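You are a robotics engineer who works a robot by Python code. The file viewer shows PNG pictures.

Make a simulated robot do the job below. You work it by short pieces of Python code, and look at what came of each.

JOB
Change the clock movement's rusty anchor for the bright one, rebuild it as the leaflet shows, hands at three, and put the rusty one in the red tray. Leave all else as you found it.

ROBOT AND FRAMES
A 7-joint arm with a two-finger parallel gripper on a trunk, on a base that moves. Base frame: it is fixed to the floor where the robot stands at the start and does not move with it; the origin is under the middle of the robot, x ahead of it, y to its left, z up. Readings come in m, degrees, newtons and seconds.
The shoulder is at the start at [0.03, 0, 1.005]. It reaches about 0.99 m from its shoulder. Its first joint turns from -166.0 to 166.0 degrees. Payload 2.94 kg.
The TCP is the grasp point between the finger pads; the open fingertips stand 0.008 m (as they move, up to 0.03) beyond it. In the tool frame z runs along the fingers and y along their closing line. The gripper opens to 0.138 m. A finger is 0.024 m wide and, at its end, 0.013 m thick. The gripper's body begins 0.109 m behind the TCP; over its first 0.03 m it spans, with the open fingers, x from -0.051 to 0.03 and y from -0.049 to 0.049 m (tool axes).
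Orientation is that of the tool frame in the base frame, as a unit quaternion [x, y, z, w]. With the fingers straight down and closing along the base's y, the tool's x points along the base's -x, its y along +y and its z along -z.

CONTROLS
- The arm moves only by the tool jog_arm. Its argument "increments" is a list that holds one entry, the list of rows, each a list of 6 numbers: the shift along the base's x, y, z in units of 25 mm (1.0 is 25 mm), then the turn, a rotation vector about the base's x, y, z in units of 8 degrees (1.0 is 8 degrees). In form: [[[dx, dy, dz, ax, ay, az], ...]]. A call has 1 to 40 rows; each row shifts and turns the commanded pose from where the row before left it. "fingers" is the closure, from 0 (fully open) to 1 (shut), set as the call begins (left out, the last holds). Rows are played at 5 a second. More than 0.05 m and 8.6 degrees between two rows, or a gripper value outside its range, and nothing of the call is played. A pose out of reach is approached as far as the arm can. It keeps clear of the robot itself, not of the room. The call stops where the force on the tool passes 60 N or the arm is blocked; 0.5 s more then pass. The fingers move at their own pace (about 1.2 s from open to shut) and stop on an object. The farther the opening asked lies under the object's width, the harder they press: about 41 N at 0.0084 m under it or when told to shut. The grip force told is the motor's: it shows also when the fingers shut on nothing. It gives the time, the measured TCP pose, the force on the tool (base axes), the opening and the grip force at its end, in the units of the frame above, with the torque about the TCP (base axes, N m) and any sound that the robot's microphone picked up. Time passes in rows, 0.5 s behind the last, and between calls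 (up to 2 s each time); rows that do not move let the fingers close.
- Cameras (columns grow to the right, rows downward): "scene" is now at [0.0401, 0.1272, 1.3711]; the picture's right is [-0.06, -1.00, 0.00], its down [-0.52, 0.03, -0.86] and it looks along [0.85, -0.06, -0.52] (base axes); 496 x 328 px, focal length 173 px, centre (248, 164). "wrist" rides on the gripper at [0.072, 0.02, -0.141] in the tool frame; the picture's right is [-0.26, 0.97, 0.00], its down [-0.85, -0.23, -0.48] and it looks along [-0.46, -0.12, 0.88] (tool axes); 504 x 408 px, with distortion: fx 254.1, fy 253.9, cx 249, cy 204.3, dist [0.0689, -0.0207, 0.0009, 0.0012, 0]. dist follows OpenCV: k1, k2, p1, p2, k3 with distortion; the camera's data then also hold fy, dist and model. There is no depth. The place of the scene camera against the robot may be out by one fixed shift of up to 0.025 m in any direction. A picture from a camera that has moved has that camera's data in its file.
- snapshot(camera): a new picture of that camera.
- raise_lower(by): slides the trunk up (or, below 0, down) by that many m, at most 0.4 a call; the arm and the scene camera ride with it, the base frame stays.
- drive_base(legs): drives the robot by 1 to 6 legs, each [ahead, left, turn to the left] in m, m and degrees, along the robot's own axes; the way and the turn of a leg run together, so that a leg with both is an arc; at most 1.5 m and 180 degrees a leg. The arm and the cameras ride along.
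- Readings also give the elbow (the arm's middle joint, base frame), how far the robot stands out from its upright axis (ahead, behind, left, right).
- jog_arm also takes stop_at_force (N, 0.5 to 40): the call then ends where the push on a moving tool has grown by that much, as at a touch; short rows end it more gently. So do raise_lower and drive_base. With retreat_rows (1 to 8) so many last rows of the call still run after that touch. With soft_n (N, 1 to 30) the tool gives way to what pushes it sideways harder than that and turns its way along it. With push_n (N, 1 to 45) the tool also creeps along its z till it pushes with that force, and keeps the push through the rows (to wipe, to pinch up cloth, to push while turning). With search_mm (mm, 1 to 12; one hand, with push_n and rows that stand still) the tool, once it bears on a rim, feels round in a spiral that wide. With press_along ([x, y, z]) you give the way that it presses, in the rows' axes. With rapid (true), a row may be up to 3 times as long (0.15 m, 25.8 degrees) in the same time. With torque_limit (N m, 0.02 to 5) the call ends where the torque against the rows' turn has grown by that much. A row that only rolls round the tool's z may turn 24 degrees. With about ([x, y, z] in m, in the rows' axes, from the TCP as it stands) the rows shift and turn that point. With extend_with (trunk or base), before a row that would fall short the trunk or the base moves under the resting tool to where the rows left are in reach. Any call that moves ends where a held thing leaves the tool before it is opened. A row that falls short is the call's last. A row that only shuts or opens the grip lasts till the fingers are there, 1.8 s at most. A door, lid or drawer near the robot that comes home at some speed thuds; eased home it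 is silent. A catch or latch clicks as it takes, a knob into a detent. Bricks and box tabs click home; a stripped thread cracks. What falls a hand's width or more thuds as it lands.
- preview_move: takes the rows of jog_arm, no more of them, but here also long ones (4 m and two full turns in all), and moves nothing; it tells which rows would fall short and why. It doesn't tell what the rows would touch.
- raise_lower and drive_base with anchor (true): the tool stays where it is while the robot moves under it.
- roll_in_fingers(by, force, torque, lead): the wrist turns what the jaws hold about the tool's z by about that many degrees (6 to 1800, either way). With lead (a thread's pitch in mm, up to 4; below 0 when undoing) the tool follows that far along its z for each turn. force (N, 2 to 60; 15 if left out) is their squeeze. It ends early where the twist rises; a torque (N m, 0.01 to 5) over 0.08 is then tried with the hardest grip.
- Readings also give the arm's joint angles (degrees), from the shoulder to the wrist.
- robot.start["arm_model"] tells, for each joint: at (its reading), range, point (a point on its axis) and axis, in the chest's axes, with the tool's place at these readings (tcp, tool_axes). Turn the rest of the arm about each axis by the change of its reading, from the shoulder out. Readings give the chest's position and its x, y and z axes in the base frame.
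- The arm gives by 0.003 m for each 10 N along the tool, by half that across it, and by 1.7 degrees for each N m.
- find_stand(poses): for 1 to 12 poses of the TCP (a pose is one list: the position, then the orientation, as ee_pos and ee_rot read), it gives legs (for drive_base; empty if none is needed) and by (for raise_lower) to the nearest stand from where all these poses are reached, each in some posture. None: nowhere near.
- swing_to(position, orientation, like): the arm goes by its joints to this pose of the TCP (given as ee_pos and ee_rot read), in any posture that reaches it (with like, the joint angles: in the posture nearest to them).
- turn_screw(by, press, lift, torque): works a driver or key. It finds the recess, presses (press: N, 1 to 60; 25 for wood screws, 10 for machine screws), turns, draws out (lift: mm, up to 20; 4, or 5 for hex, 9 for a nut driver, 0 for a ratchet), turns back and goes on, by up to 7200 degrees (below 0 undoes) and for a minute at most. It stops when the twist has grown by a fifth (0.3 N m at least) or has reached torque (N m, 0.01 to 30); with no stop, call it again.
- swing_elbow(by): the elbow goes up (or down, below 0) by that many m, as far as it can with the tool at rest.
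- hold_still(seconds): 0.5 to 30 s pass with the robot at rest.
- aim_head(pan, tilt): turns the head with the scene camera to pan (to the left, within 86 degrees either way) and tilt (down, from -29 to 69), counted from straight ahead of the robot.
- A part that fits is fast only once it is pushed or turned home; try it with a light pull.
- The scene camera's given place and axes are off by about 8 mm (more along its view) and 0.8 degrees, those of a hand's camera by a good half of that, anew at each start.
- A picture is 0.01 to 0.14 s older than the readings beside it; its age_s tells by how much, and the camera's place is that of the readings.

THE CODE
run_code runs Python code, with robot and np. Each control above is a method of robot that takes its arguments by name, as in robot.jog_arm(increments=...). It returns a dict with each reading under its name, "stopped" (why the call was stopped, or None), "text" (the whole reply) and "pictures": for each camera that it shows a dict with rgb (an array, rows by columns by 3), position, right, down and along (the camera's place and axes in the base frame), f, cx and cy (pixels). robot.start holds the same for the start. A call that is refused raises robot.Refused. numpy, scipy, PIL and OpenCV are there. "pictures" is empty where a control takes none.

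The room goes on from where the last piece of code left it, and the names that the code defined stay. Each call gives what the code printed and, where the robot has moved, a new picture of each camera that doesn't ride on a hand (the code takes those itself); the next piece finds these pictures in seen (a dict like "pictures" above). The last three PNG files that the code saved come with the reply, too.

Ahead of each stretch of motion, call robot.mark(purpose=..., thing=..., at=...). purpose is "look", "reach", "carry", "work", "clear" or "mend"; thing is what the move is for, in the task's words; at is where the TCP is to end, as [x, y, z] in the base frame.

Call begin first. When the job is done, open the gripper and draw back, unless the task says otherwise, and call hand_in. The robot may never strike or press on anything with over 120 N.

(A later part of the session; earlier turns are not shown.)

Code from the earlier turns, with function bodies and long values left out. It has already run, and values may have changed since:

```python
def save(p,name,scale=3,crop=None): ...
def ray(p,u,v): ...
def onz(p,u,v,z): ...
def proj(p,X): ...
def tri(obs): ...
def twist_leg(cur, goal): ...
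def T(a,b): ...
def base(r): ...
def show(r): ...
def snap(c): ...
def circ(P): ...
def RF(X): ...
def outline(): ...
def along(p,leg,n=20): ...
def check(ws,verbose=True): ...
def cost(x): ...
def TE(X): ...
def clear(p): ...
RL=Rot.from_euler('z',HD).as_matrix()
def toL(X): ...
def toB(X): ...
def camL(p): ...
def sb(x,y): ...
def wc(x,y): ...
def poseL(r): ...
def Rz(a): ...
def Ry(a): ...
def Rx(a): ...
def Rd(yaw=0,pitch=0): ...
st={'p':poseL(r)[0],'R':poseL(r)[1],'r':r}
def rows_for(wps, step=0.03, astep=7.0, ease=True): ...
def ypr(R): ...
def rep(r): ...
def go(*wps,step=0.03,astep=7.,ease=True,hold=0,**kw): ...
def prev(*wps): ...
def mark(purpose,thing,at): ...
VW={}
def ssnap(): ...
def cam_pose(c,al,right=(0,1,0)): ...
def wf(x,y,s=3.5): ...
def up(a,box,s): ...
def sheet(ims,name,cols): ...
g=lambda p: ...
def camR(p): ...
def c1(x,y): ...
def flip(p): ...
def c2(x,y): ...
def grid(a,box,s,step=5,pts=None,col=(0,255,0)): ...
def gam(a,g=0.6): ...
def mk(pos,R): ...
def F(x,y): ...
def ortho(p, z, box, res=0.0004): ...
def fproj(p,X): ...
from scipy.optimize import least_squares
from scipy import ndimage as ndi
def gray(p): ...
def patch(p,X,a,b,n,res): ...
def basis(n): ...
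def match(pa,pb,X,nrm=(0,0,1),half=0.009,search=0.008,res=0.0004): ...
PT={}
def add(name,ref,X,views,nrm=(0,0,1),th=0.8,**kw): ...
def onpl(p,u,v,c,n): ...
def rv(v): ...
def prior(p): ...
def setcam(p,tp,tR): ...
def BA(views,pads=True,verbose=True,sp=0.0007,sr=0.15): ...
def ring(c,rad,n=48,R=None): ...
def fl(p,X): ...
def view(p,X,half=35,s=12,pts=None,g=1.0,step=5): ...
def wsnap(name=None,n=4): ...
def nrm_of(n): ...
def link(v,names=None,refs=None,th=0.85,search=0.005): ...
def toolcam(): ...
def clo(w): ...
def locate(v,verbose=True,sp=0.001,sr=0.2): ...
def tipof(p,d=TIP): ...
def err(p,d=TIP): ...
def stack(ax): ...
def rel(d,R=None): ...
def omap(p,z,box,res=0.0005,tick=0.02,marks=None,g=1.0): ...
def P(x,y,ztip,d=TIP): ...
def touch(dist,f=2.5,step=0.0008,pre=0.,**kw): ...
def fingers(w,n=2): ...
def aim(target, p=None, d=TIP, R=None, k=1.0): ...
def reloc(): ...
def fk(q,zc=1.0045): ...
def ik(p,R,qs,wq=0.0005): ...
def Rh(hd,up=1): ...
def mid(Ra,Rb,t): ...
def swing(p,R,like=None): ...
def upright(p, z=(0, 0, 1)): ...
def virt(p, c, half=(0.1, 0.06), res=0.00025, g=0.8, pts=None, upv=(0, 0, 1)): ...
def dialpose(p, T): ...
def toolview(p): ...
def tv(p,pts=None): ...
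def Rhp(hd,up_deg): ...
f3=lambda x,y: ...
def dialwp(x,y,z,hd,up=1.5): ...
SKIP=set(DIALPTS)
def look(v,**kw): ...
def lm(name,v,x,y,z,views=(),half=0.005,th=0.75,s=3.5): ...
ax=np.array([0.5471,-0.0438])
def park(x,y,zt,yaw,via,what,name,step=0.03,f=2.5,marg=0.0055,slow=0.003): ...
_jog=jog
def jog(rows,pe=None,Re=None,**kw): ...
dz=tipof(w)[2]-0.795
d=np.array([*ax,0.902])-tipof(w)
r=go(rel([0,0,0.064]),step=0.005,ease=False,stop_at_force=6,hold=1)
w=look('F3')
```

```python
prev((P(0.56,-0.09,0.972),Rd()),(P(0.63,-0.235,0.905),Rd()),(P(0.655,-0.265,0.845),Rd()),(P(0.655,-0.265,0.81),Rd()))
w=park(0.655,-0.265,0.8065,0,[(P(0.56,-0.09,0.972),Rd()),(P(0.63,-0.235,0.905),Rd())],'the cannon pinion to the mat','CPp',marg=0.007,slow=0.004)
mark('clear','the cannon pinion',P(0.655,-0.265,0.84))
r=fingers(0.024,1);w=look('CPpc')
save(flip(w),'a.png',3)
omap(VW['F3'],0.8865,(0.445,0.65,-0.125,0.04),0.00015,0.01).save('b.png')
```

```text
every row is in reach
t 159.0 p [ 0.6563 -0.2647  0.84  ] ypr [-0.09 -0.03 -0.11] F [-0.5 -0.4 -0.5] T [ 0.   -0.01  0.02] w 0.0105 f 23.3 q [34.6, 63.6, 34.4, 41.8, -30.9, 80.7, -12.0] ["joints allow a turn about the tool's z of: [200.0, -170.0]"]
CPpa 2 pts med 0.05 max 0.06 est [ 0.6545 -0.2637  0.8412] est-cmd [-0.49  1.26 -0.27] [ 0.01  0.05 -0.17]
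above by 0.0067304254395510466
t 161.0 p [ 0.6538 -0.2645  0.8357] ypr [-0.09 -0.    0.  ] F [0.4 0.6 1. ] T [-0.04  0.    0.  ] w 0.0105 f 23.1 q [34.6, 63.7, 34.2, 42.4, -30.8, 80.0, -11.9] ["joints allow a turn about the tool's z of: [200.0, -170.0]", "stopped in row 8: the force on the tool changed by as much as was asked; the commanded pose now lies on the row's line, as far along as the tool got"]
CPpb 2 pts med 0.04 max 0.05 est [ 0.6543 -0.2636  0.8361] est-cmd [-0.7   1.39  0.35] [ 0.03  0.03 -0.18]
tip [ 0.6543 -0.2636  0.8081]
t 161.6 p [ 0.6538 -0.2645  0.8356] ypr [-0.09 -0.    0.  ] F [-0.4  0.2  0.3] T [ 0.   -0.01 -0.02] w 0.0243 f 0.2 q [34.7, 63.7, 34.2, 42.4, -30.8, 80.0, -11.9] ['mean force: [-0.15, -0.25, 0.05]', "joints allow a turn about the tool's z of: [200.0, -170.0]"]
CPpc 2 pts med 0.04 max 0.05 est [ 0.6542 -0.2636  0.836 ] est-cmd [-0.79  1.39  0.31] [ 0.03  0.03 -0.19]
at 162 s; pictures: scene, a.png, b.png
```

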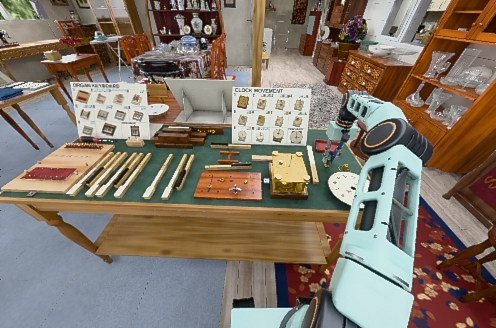

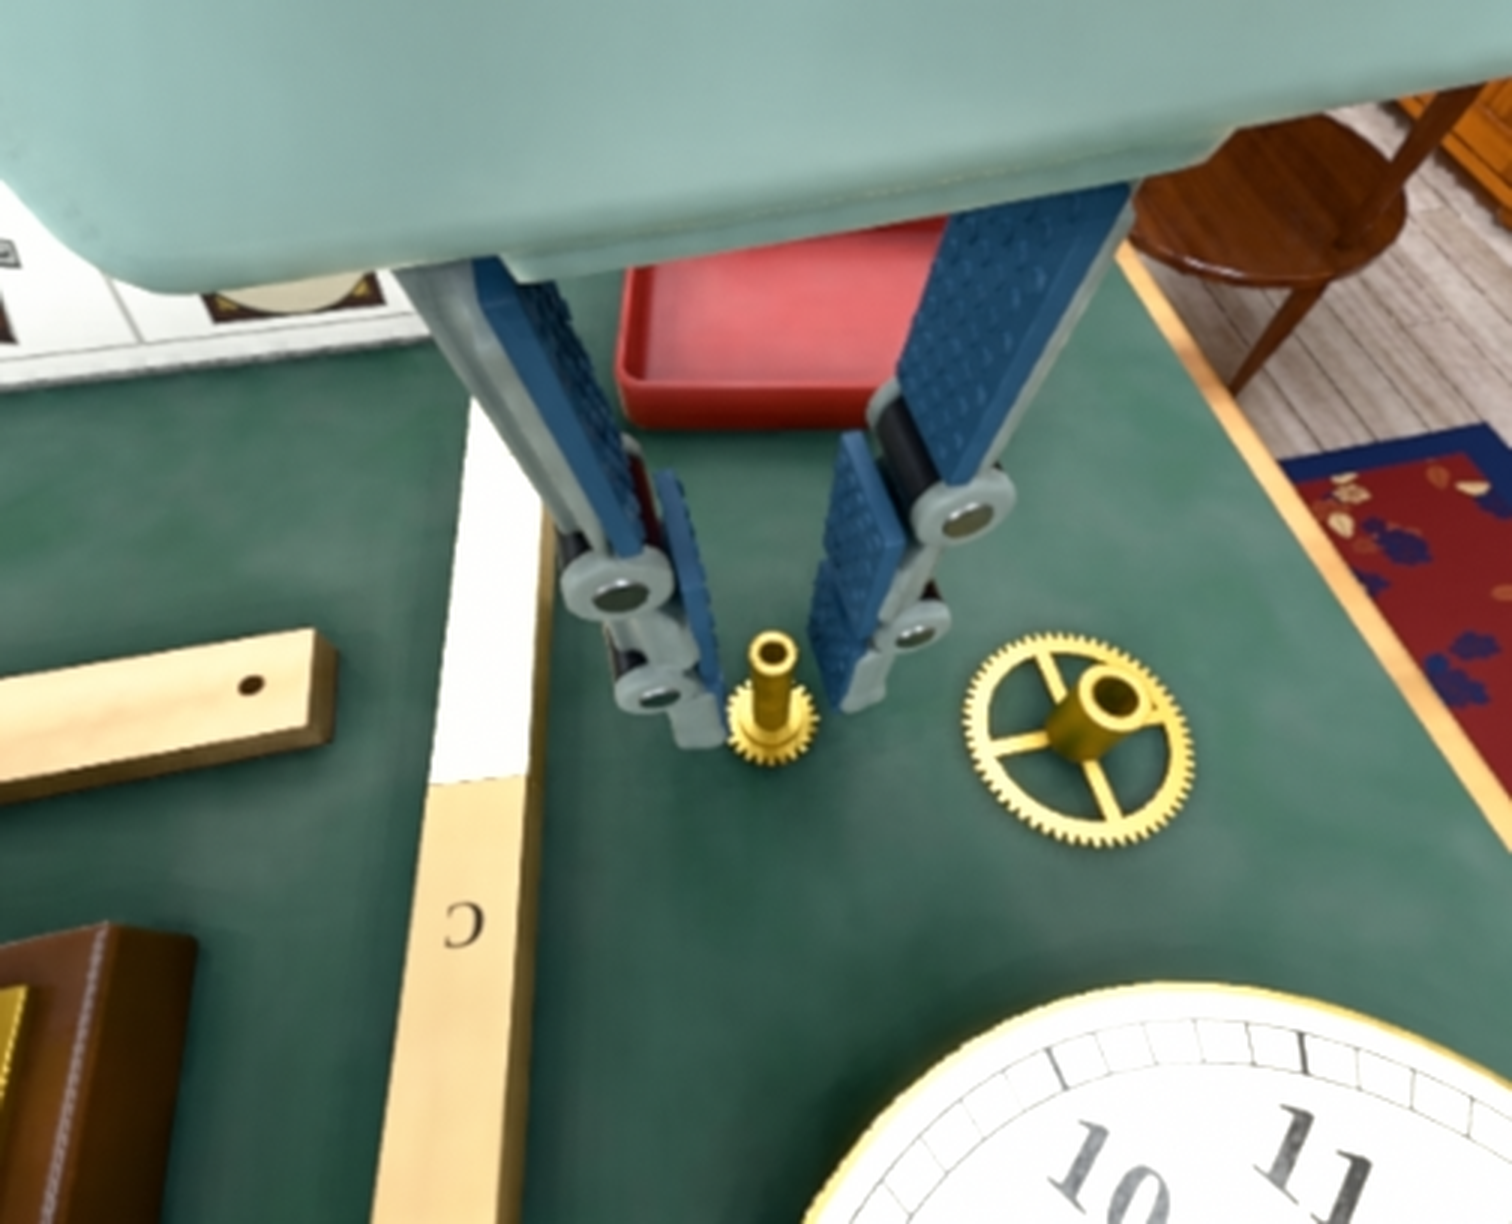

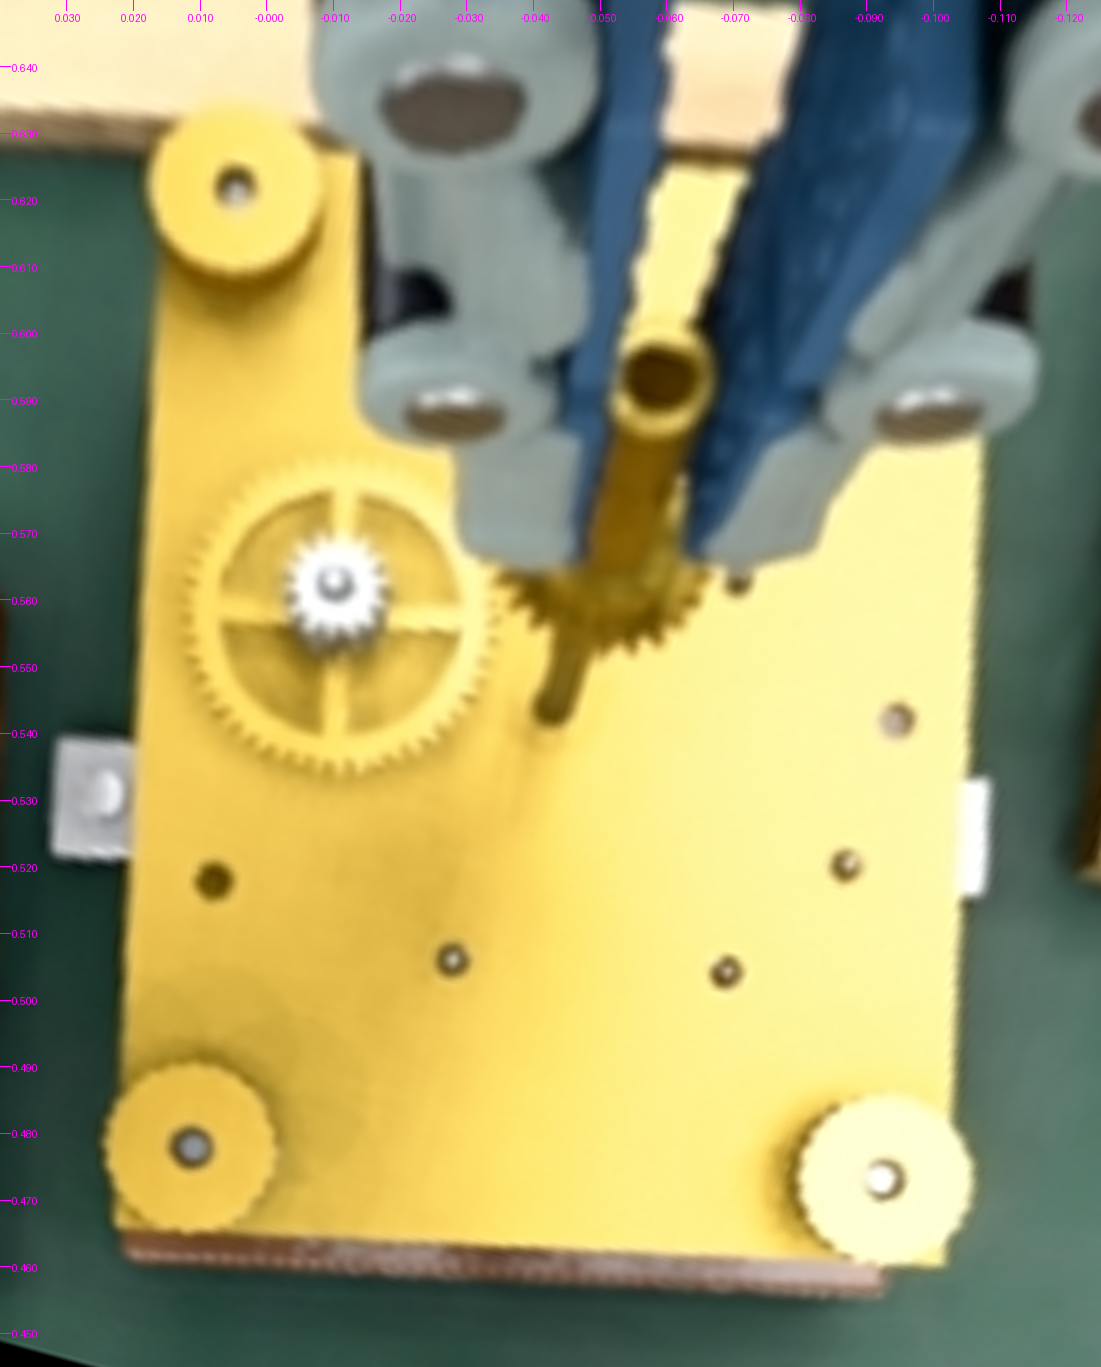

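```python
NUT=dict(NL=np.array([0.4780,0.0113]),NR=np.array([0.4732,-0.0925]),FL=np.array([0.6220,0.0046]),FR=np.array([0.6172,-0.0992]))
c=NUT['FR']
mark('reach','the far right plate nut',P(*c,0.8775))
r=go((P(0.655,-0.265,0.84),Rd()),(P(0.64,-0.22,0.895),Rd()),(P(0.62,-0.12,0.915),Rd()),(P(*c,0.905),Rd()),step=0.03,hold=1,fingers=clo(0.037))
w=look('N0');print('tip',tipof(w))
sheet([view(w,[*c,0.8865],45,9,[ring([*c,0.8865],0.013,30),ring([*c,0.8865],0.003,10)]),omap(w,0.8865,(c[0]-0.03,c[0]+0.03,c[1]-0.03,c[1]+0.03),0.000075,0.005,[c])],'a.png',2)
```

```text
t 164.1 p [ 0.6173 -0.0997  0.9321] ypr [-0.09 -0.03 -0.11] F [ 0.5 -1.2  0. ] T [ 0.01  0.03 -0.01] w 0.0376 f 0.0 q [30.5, 43.0, 38.1, 67.5, -25.6, 77.5, 5.4] ["joints allow a turn about the tool's z of: [180.0, -190.0]"]
N0 10 pts med 0.14 max 0.29 est [ 0.6168 -0.099   0.9334] est-cmd [-0.41  0.22  0.41] [-0.14 -0.1  -0.11]
tip [ 0.6168 -0.099   0.9054]
at 164 s; pictures: scene, a.png
```

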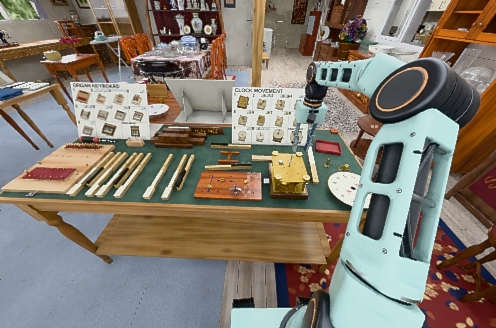

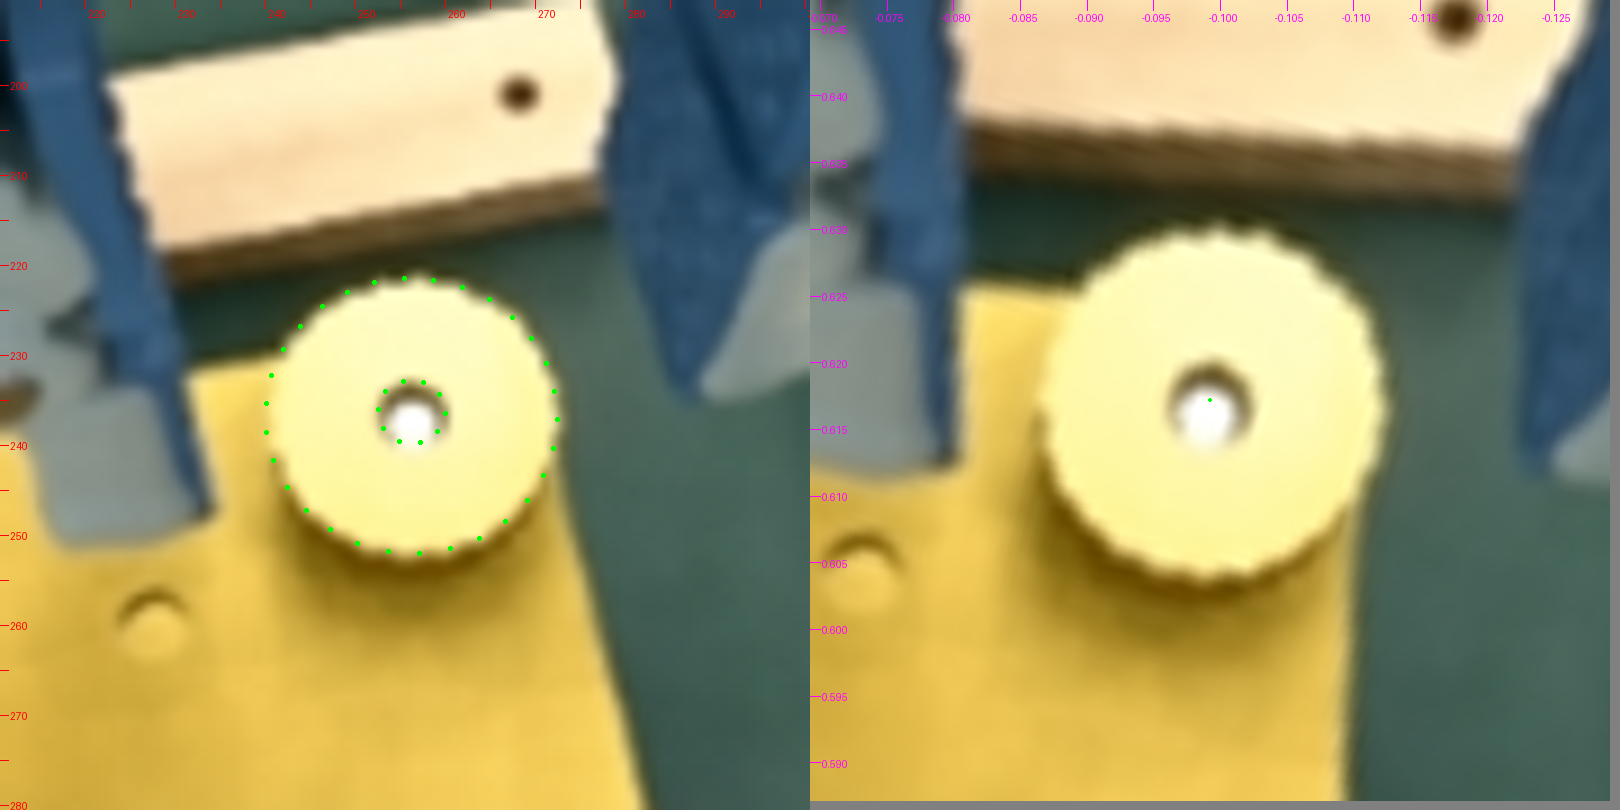

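```python
NUT['FR']=c=np.array([0.6169,-0.0993])
r=go((aim([*c,0.8772],k=0.8),Rd()),step=0.012,hold=1,fingers=clo(0.034))
w=look('N1');print('tip',tipof(w))
d=np.array([*c,0.8770])-tipof(w)
r=go(rel(d),hold=1,fingers=clo(0.020))
w=look('N2');print('tip',tipof(w))
mark('work','take the far right nut off',st['p']+[0,0,0.02])
r=go(rel([0,0,0.004]),step=0.0008,ease=False,stop_at_force=7,hold=2)
w=look('N3');print('tip',tipof(w))
sheet([view(VW[n],[*c,0.885],45,9) for n in ('N2','N3')],'a.png',2)
```

```text
t 165.2 p [ 0.6161 -0.1001  0.906 ] ypr [-0.09 -0.03 -0.11] F [-0.2  0.5 -0.6] T [-0.02  0.03  0.  ] w 0.0346 f 0.2 q [30.6, 44.1, 37.2, 70.4, -26.0, 73.6, 5.9] ["joints allow a turn about the tool's z of: [190.0, -190.0]"]
N1 7 pts med 0.14 max 0.41 est [ 0.6166 -0.0998  0.905 ] est-cmd [-0.6  -0.4   0.11] [-0.09 -0.09 -0.11]
tip [ 0.6166 -0.0999  0.877 ]
t 166.2 p [ 0.6173 -0.0988  0.9054] ypr [-0.09 -0.03 -0.11] F [-0.7 -0.9  0.9] T [ 0.01  0.   -0.02] w 0.026 f 20.2 q [30.5, 44.0, 37.1, 70.4, -26.1, 73.6, 6.0] ["joints allow a turn about the tool's z of: [190.0, -190.0]"]
N2 6 pts med 0.10 max 0.44 est [ 0.6166 -0.099   0.9049] est-cmd [-0.84 -0.15 -0.02] [-0.15 -0.09 -0.08]
tip [ 0.6167 -0.0991  0.8769]
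t 167.9 p [ 0.6173 -0.0988  0.9054] ypr [-0.09 -0.03 -0.11] F [-1.   0.4 -0.8] T [0.02 0.05 0.  ] w 0.026 f 20.5 q [30.5, 44.0, 37.0, 70.4, -26.0, 73.6, 5.9] ["joints allow a turn about the tool's z of: [190.0, -190.0]", "stopped in row 6: the force on the tool changed by as much as was asked; the commanded pose now lies on the row's line, as far along as the tool got"]
N3 6 pts med 0.10 max 0.41 est [ 0.6166 -0.099   0.9049] est-cmd [-0.84 -0.15 -0.55] [-0.14 -0.07 -0.08]
tip [ 0.6166 -0.0991  0.8769]
at 168 s; pictures: scene, a.png
```

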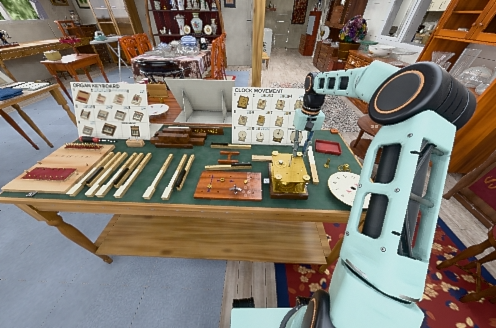

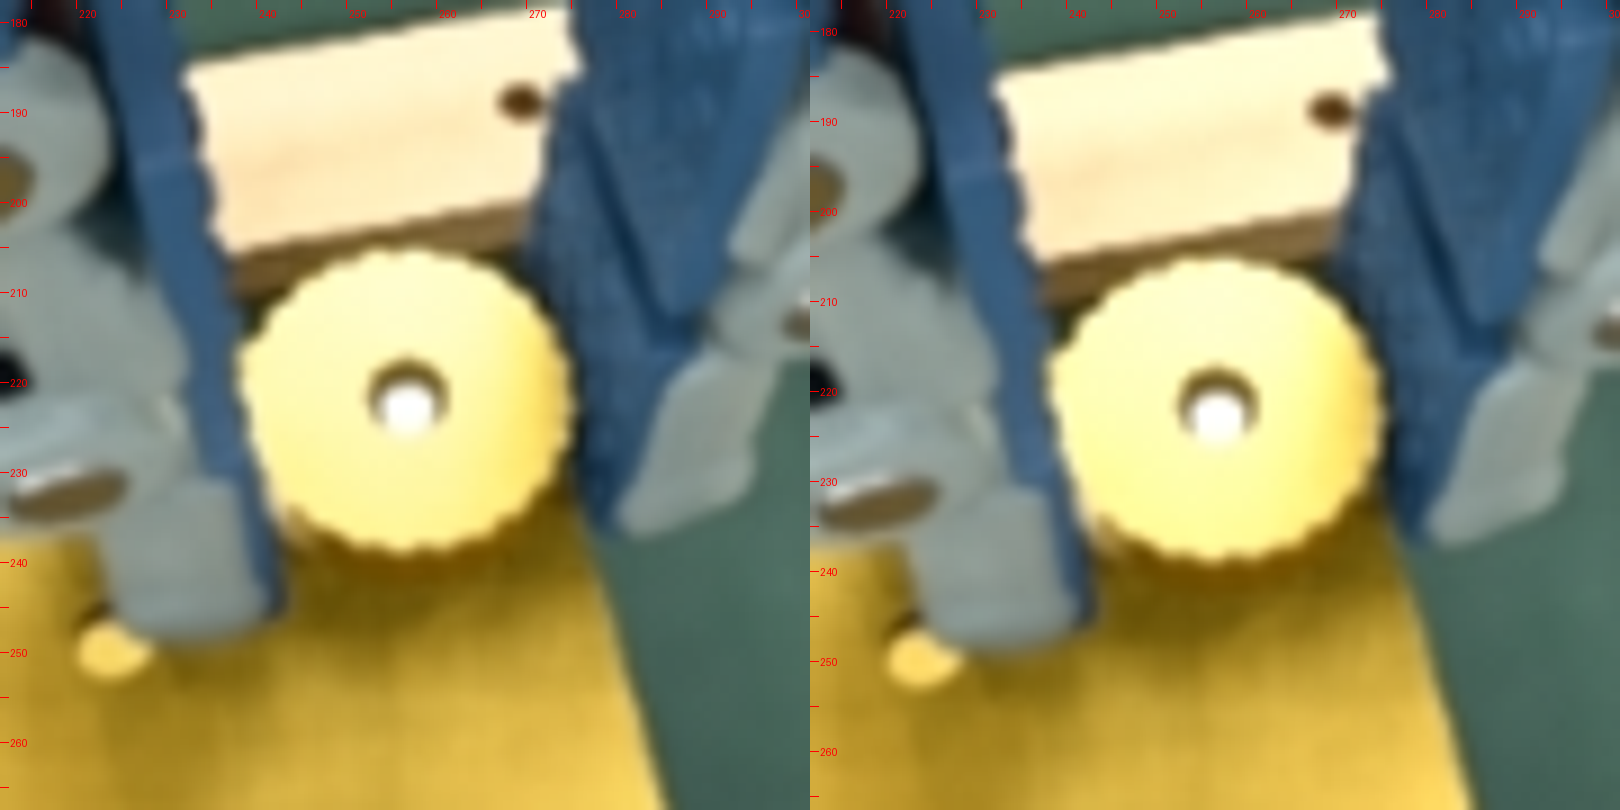

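```python
mark('work','unscrew the far right nut',st['p']+[0,0,0.005])
r=robot.roll_in_fingers(by=-360,force=20,torque=0.5,lead=-1.0);st['r']=r;print(r['text']);rep(r)
pr,Rr=poseL(r);print(pr-st['p'],ypr(Rr))
st['p']=np.array([st['p'][0],st['p'][1],pr[2]]);st['R']=Rd(ypr(Rr)[0])
w=look('N4');print('tip',tipof(w))
sheet([view(VW[n],[*c,0.885],45,9,[ring([*c,0.8865],0.013,30)]) for n in ('N3','N4')],'a.png',2)
```

```text
time: 199.7
ee_pos: [1.1744, 0.0422, 0.904]
ee_rot: [0.969, 0.248, 0.0, -0.003]
contact_force: [0.4, -0.1, -0.3]
mean force: [-0.1, -0.12, -0.02]
torque: [0.0, 0.0, 0.04]
grip_width: 0.0384
finger_force: 0.8
joint angles: [20.4, 40.4, 18.6, 70.6, -13.0, 71.1, -1.6]
elbow: [1.4848, 0.1838, 1.2565]
trunk travel left (down, up): [-0.226, 0.228]
robot x, y, heading: [1.7609, 0.2515, -151.3]
stands out: [0.668, 0.283, 0.283, 0.283]
chest position: [1.7624, 0.2527, 1.0046]
chest axes: [[-0.8761, -0.4822, 0.0], [0.4822, -0.8761, 0.0], [0.0, 0.0, 1.0]]
head pan, tilt: [0.1, 42.1]
stops so far: 2
fingers rolled: -360.0
strokes: 4
t 199.7 p [ 0.6155 -0.0993  0.904 ] ypr [-0.09 -0.09 -0.33] F [-0.3  0.3 -0.3] T [0.   0.   0.04] w 0.0384 f 0.8 q [20.4, 40.4, 18.6, 70.6, -13.0, 71.1, -1.6] ['mean force: [-0.1, -0.12, -0.02]', 'fingers rolled: -360.0', 'strokes: 4']
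[-0.002  -0.0004 -0.0014] [-0.0887 -0.0852 -0.333 ]
N4 7 pts med 0.23 max 0.33 est [ 0.6159 -0.099   0.9051] est-cmd [-1.6  -0.09  1.1 ] [-0.35  0.03  0.02]
tip [ 0.6158 -0.0991  0.8771]
at 200 s; pictures: scene, a.png
```

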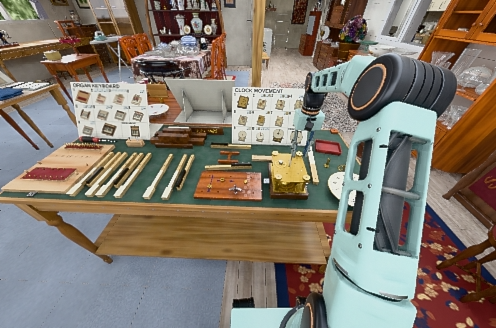

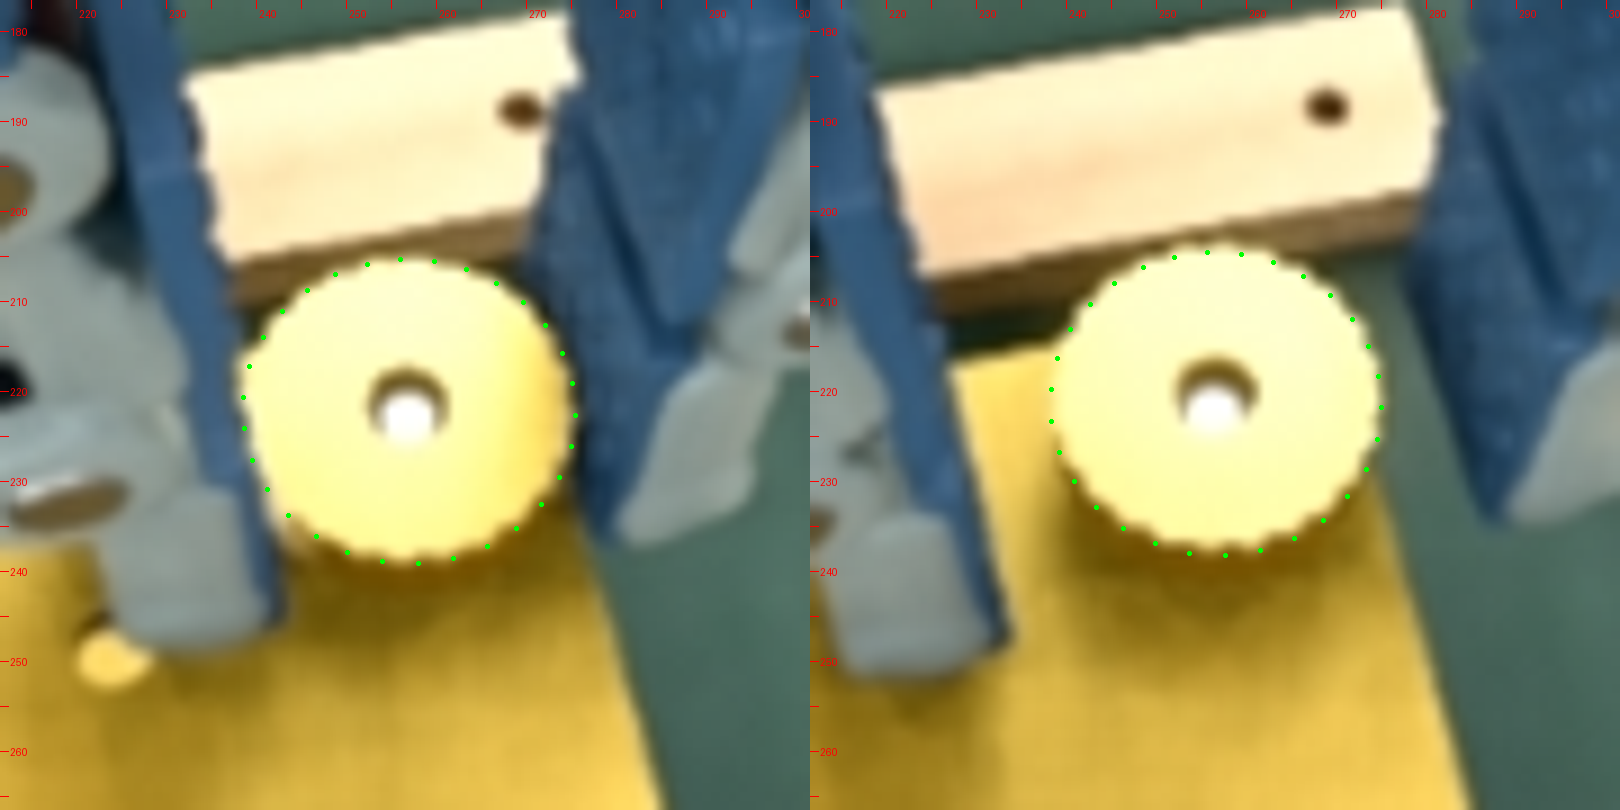

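```python
def spin(deg,dz=0.,lead_in=0,tail=0,rate=23.,**kw):
    n=int(np.ceil(abs(deg)/rate))+1;v=np.ones(n);v[0]=v[-1]=0.5;v/=v.sum()
    rows=[[0.]*6]*lead_in+[[0.,0.,float(dz*k/0.025),0.,0.,float(deg*k/8)] for k in v]+[[0.]*6]*tail
    return jog(rows,st['p']+[0,0,dz],Rz(deg)@st['R'],**kw)
st['R']=Rd()
d=np.array([*c,0.8780])-tipof(w);print(d)
r=go(rel(d),ease=False)
r=spin(-150,tail=1)
w=look('N5');print('tip',tipof(w))
```

```text
[ 0.0011 -0.0002  0.0009]
t 200.1 p [ 0.6178 -0.0986  0.9051] ypr [-0.09  0.05 -0.25] F [0.2 0.1 0.4] T [-0.02  0.   -0.02] w 0.0384 f 0.1 q [20.3, 40.5, 18.6, 70.2, -13.0, 71.3, -1.7] ["joints allow a turn about the tool's z of: [190.0, -190.0]"]
t 202.2 p [ 0.6177 -0.0989  0.9053] ypr [-150.23   -0.07   -0.36] F [0.4 0.  0.1] T [-0.02  0.    0.06] w 0.0384 f 0.0 q [2.5, 40.0, -12.5, 69.8, 8.8, 71.3, 135.2] ["joints allow a turn about the tool's z of: [50.0, -340.0]"]
N5 7 pts med 0.37 max 2.15 est [ 0.618  -0.0994  0.9057] est-cmd [-0.46 -0.38  0.78] [ 0.42  0.09 -0.41]
tip [ 0.618  -0.0992  0.8777]
at 202 s; pictures: scene
```

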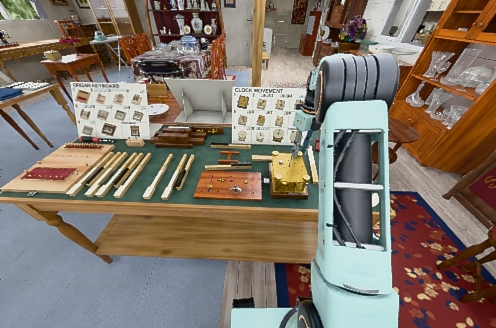

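```python
def fitcircle(p,c,z,rad,arc=None,band=0.0025,sign=None,chan=None,n=72,ret=False):
    # edge fit of a horizontal circle at height z, near centre c; returns centre, radius, rms
    img=np.asarray(p['rgb'],np.float32);g=img.mean(2) if chan is None else img@np.array(chan,np.float32)
    c=np.array(c[:2],float)
    for it in range(3):
        A=np.radians(np.arange(n)*360/n) if arc is None else np.radians(np.concatenate([np.arange(a,b,360/n) for a,b in arc]))
        rs=np.arange(rad-band,rad+band,0.0001);pts=[];wt=[]
        for a in A:
            Pp=np.c_[c[0]+rs*np.cos(a),c[1]+rs*np.sin(a),np.full(len(rs),z)];uv=fproj(p,Pp)
            pr=ndi.map_coordinates(g,[uv[:,1],uv[:,0]],order=3,mode='nearest');d=np.gradient(ndi.gaussian_filter1d(pr,1.5,mode='nearest'))
            d=np.abs(d) if sign is None else d*sign
            k=d.argmax()
            if 1<k<len(rs)-2 and d[k]>0: pts.append(Pp[k,:2]);wt.append(d[k])
        pts=np.array(pts);wt=np.sqrt(np.array(wt)/np.max(wt))
        o=least_squares(lambda x:(np.linalg.norm(pts-x[:2],axis=1)-x[2])*wt*1000,[*c,rad],loss='cauchy',f_scale=0.12,x_scale=0.001)
        c=o.x[:2];rad=o.x[2];band=min(band,0.0015)
    return c,rad,float(np.median(np.abs(o.fun)))
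def intool(p,X): return p['eR'].T@(np.array(X)-p['ep'])
for v,z in [('N0',0.8865),('N1',0.8865),('N3',0.8865),('N4',0.8875),('N5',0.8875)]:
    cc,rr,e=fitcircle(VW[v],c,z,0.013,sign=-1);print(v,cc,round(rr,5),round(e,2),'tool',intool(VW[v],[*cc,z])*1000)
sheet([view(VW[n],[*c,0.885],45,9,[ring([*c,0.8875],0.013,30)]) for n in ('N5',)],'a.png',1)
```

```text
N0 [ 0.617  -0.0993] 0.01285 0.1 tool [-0.0866 -0.2108 46.9137]
N1 [ 0.6171 -0.0993] 0.01282 0.09 tool [-0.4999  0.5153 18.4783]
N3 [ 0.6171 -0.0992] 0.01283 0.09 tool [-0.4595 -0.1876 18.3538]
N4 [ 0.6171 -0.0993] 0.01282 0.1 tool [-1.2229 -0.2068 17.6021]
N5 [ 0.6163 -0.0994] 0.01271 0.09 tool [-1.6093 -0.7463 18.1754]
at 202 s; pictures: a.png
```

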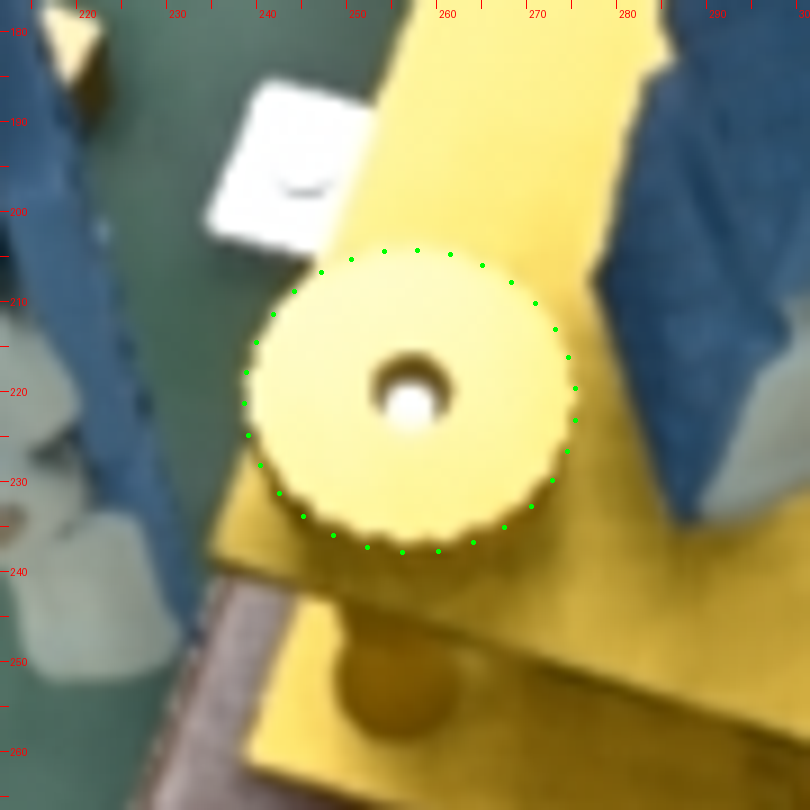

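```python
r=go(rel([-0.0012,0,0.0003]),hold=2,fingers=clo(0.020))
try:
    r=spin(300,dz=0.00085,tail=3)
except robot.Refused as ex:
    print('refused',ex)
w=look('N6');print('tip',tipof(w))
cc,rr,e=fitcircle(w,c,0.8883,0.013,sign=-1);print(cc,rr,intool(w,[*cc,0.8883])*1000)
```

```text
t 203.0 p [ 0.6159 -0.0992  0.9066] ypr [-150.23   -0.07   -0.36] F [-0.4 -0.3  0. ] T [0.02 0.04 0.03] w 0.0251 f 19.5 q [2.4, 39.8, -12.5, 70.1, 8.8, 71.2, 135.2] ['mean force: [0.31, 0.13, 0.09]', "joints allow a turn about the tool's z of: [50.0, -340.0]"]
t 207.2 p [ 0.6159 -0.0993  0.9068] ypr [149.71   0.23  -0.34] F [-0.8  0.1 -3.7] T [-0.01 -0.   -0.01] w 0.0249 f 17.7 q [36.0, 47.3, 48.0, 70.4, -33.7, 76.2, -139.7] ['mean force: [0.96, 0.4, -1.18]', "joints allow a turn about the tool's z of: [350.0, -40.0]"]
N6 9 pts med 0.15 max 0.89 est [ 0.6166 -0.0996  0.906 ] est-cmd [-0.76 -0.57  0.  ] [ 0.5  -0.26 -0.4 ]
tip [ 0.6167 -0.0994  0.8781]
[ 0.6159 -0.0987] 0.012511002800819205 [-1.0258 -0.2574 17.7527]
at 207 s; pictures: scene
```

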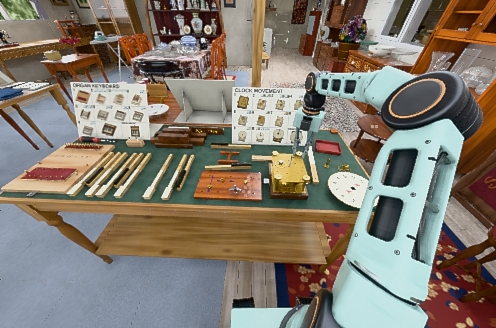

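```python
def mf(r): return np.array(r.get('mean force',r['contact_force']))@RL
turns=660;pullz=0.0
def unscrew(c,turns,pullz,maxn,z0=0.8865,first=False):
    for k in range(maxn):
        if not first:
            r=spin(-300,dz=-pullz,lead_in=1,fingers=clo(0.034))
        first=False;pullz=0.0012
        r=spin(300,dz=0.00085+pullz,lead_in=1,tail=4,fingers=clo(0.020));turns+=300
        w=wsnap('tmp');z=z0+turns/360*0.001;link('tmp',names=[n for n in PT if n not in SKIP]);locate('tmp',False)
        cc,rr,e=fitcircle(w,c,z,0.013,sign=-1)
        print('   turns',turns,'F',mf(r),'nut',cc,round(rr,5),'in tool',intool(w,[*cc,z])*1000)
        for d in PT.values(): d.pop('tmp',None)
        if r['stopped'] or mf(r)[2]>-1.0 or np.hypot(*mf(r)[:2])>5: break
    return turns,pullz,w
turns,pullz,w=unscrew(c,turns,pullz,3)
view(w,[*c,0.888],45,9).save('a.png')
```

```text
t 211.2 p [ 0.6156 -0.0989  0.9076] ypr [-150.13   -0.07   -0.36] F [-0.2 -0.2  0.3] T [ 0.01 -0.    0.02] w 0.0351 f 0.0 q [2.5, 39.7, -12.4, 69.9, 8.7, 71.5, 135.1] ["joints allow a turn about the tool's z of: [50.0, -340.0]"]
t 215.5 p [ 0.6167 -0.0992  0.9081] ypr [150.05   0.12  -0.11] F [-0.4 -0.3 -0.7] T [0.02 0.02 0.03] w 0.0259 f 19.7 q [35.8, 47.1, 48.0, 70.2, -33.8, 76.7, -139.8] ['mean force: [1.14, 0.76, 0.0]', "joints allow a turn about the tool's z of: [350.0, -40.0]"]
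   turns 960 F [-1.3651 -0.1168  0.    ] nut [ 0.6161 -0.0989] 0.0126 in tool [-0.5577 -0.1214 19.7938]
at 216 s; pictures: scene, a.png
```

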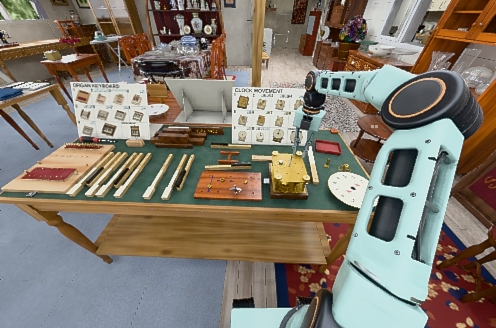

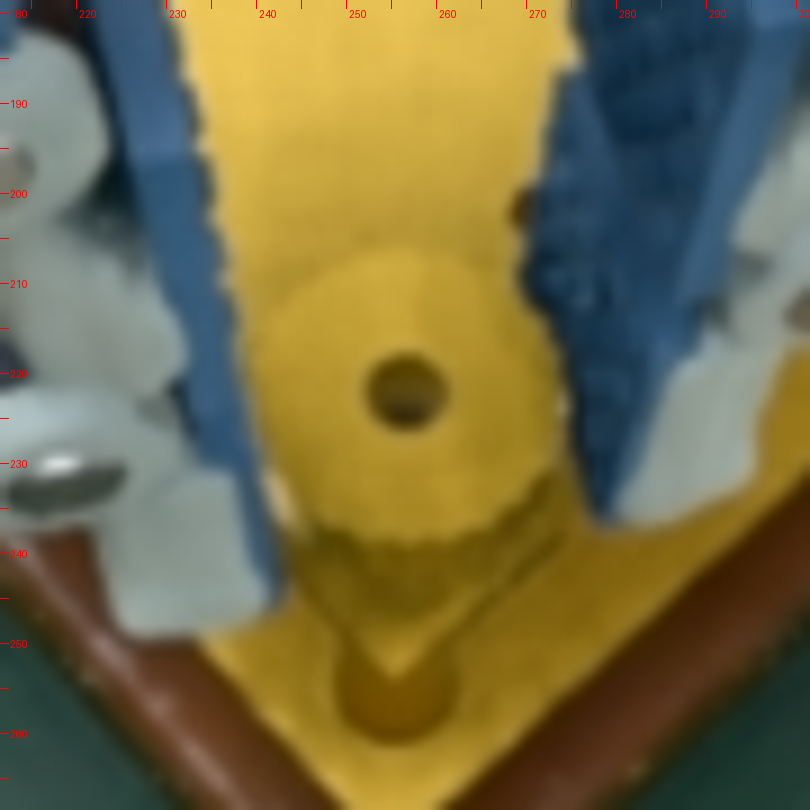

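```python
r=go(rel([0,0,0.005]),step=0.001,ease=False,stop_at_force=5,hold=1)
if not r['stopped']:
    r=go(rel([0,0,0.013]),step=0.004,ease=False,stop_at_force=5)
w=look('N7');print('tip',tipof(w))
view(w,[*c,0.895],45,9).save('a.png')
```

```text
t 216.8 p [ 0.6166 -0.0991  0.9082] ypr [149.94   0.12  -0.11] F [-1.3 -0.2 -0.1] T [-0.    0.04  0.02] w 0.0259 f 19.5 q [35.7, 47.0, 47.9, 70.2, -33.8, 76.6, -139.8] ["joints allow a turn about the tool's z of: [350.0, -40.0]", "stopped in row 4: the force on the tool changed by as much as was asked; the commanded pose now lies on the row's line, as far along as the tool got"]
N7 9 pts med 0.15 max 0.85 est [ 0.6164 -0.0994  0.909 ] est-cmd [-0.88 -0.32  0.84] [ 0.18 -0.14 -0.18]
tip [ 0.6165 -0.0993  0.881 ]
at 217 s; pictures: scene, a.png
```

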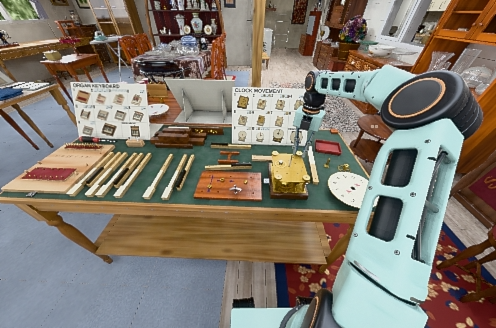

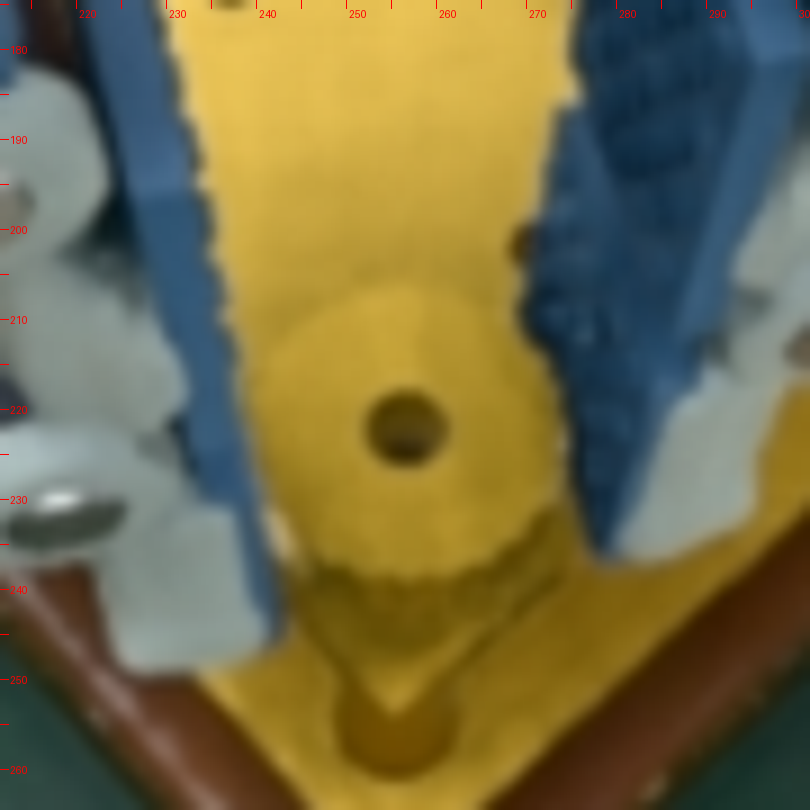

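```python
ims=[]
for v in ('N0','N4','N5','N6','N7'):
    p=VW[v];ims.append(omap(p,0.8865,(c[0]-0.022,c[0]+0.022,c[1]-0.022,c[1]+0.022),0.00008,0.005,[c],g=0.8))
    o=[]
    cc,rr,e=fitcircle(p,c,0.8865,0.003,band=0.0012,sign=1);o.append((cc*1000,round(rr*1000,2)))
    print(v,o,'cam',p['position'])
sheet(ims,'a.png',3)
ims=[omap(VW[v],0.873,(c[0]-0.022,c[0]+0.022,c[1]-0.022,c[1]+0.022),0.00008,0.005,[c],g=0.8) for v in ('N0','N4','N5','N6','N7')];sheet(ims,'b.png',3)
```

```text
N0 [(array([616.5522, -99.1324]), np.float64(3.29))] cam [ 0.5463 -0.0773  1.0785]
N4 [(array([617.1265, -99.3756]), np.float64(3.22))] cam [ 0.5457 -0.0768  1.0503]
N5 [(array([616.0454, -99.4021]), np.float64(3.19))] cam [ 0.6898 -0.0842  1.0509]
N6 [(array([615.3189, -98.1212]), np.float64(3.21))] cam [ 0.6658 -0.1547  1.0511]
N7 [(array([615.2287, -98.0025]), np.float64(3.25))] cam [ 0.6662 -0.1534  1.0543]
at 217 s; pictures: a.png, b.png
```

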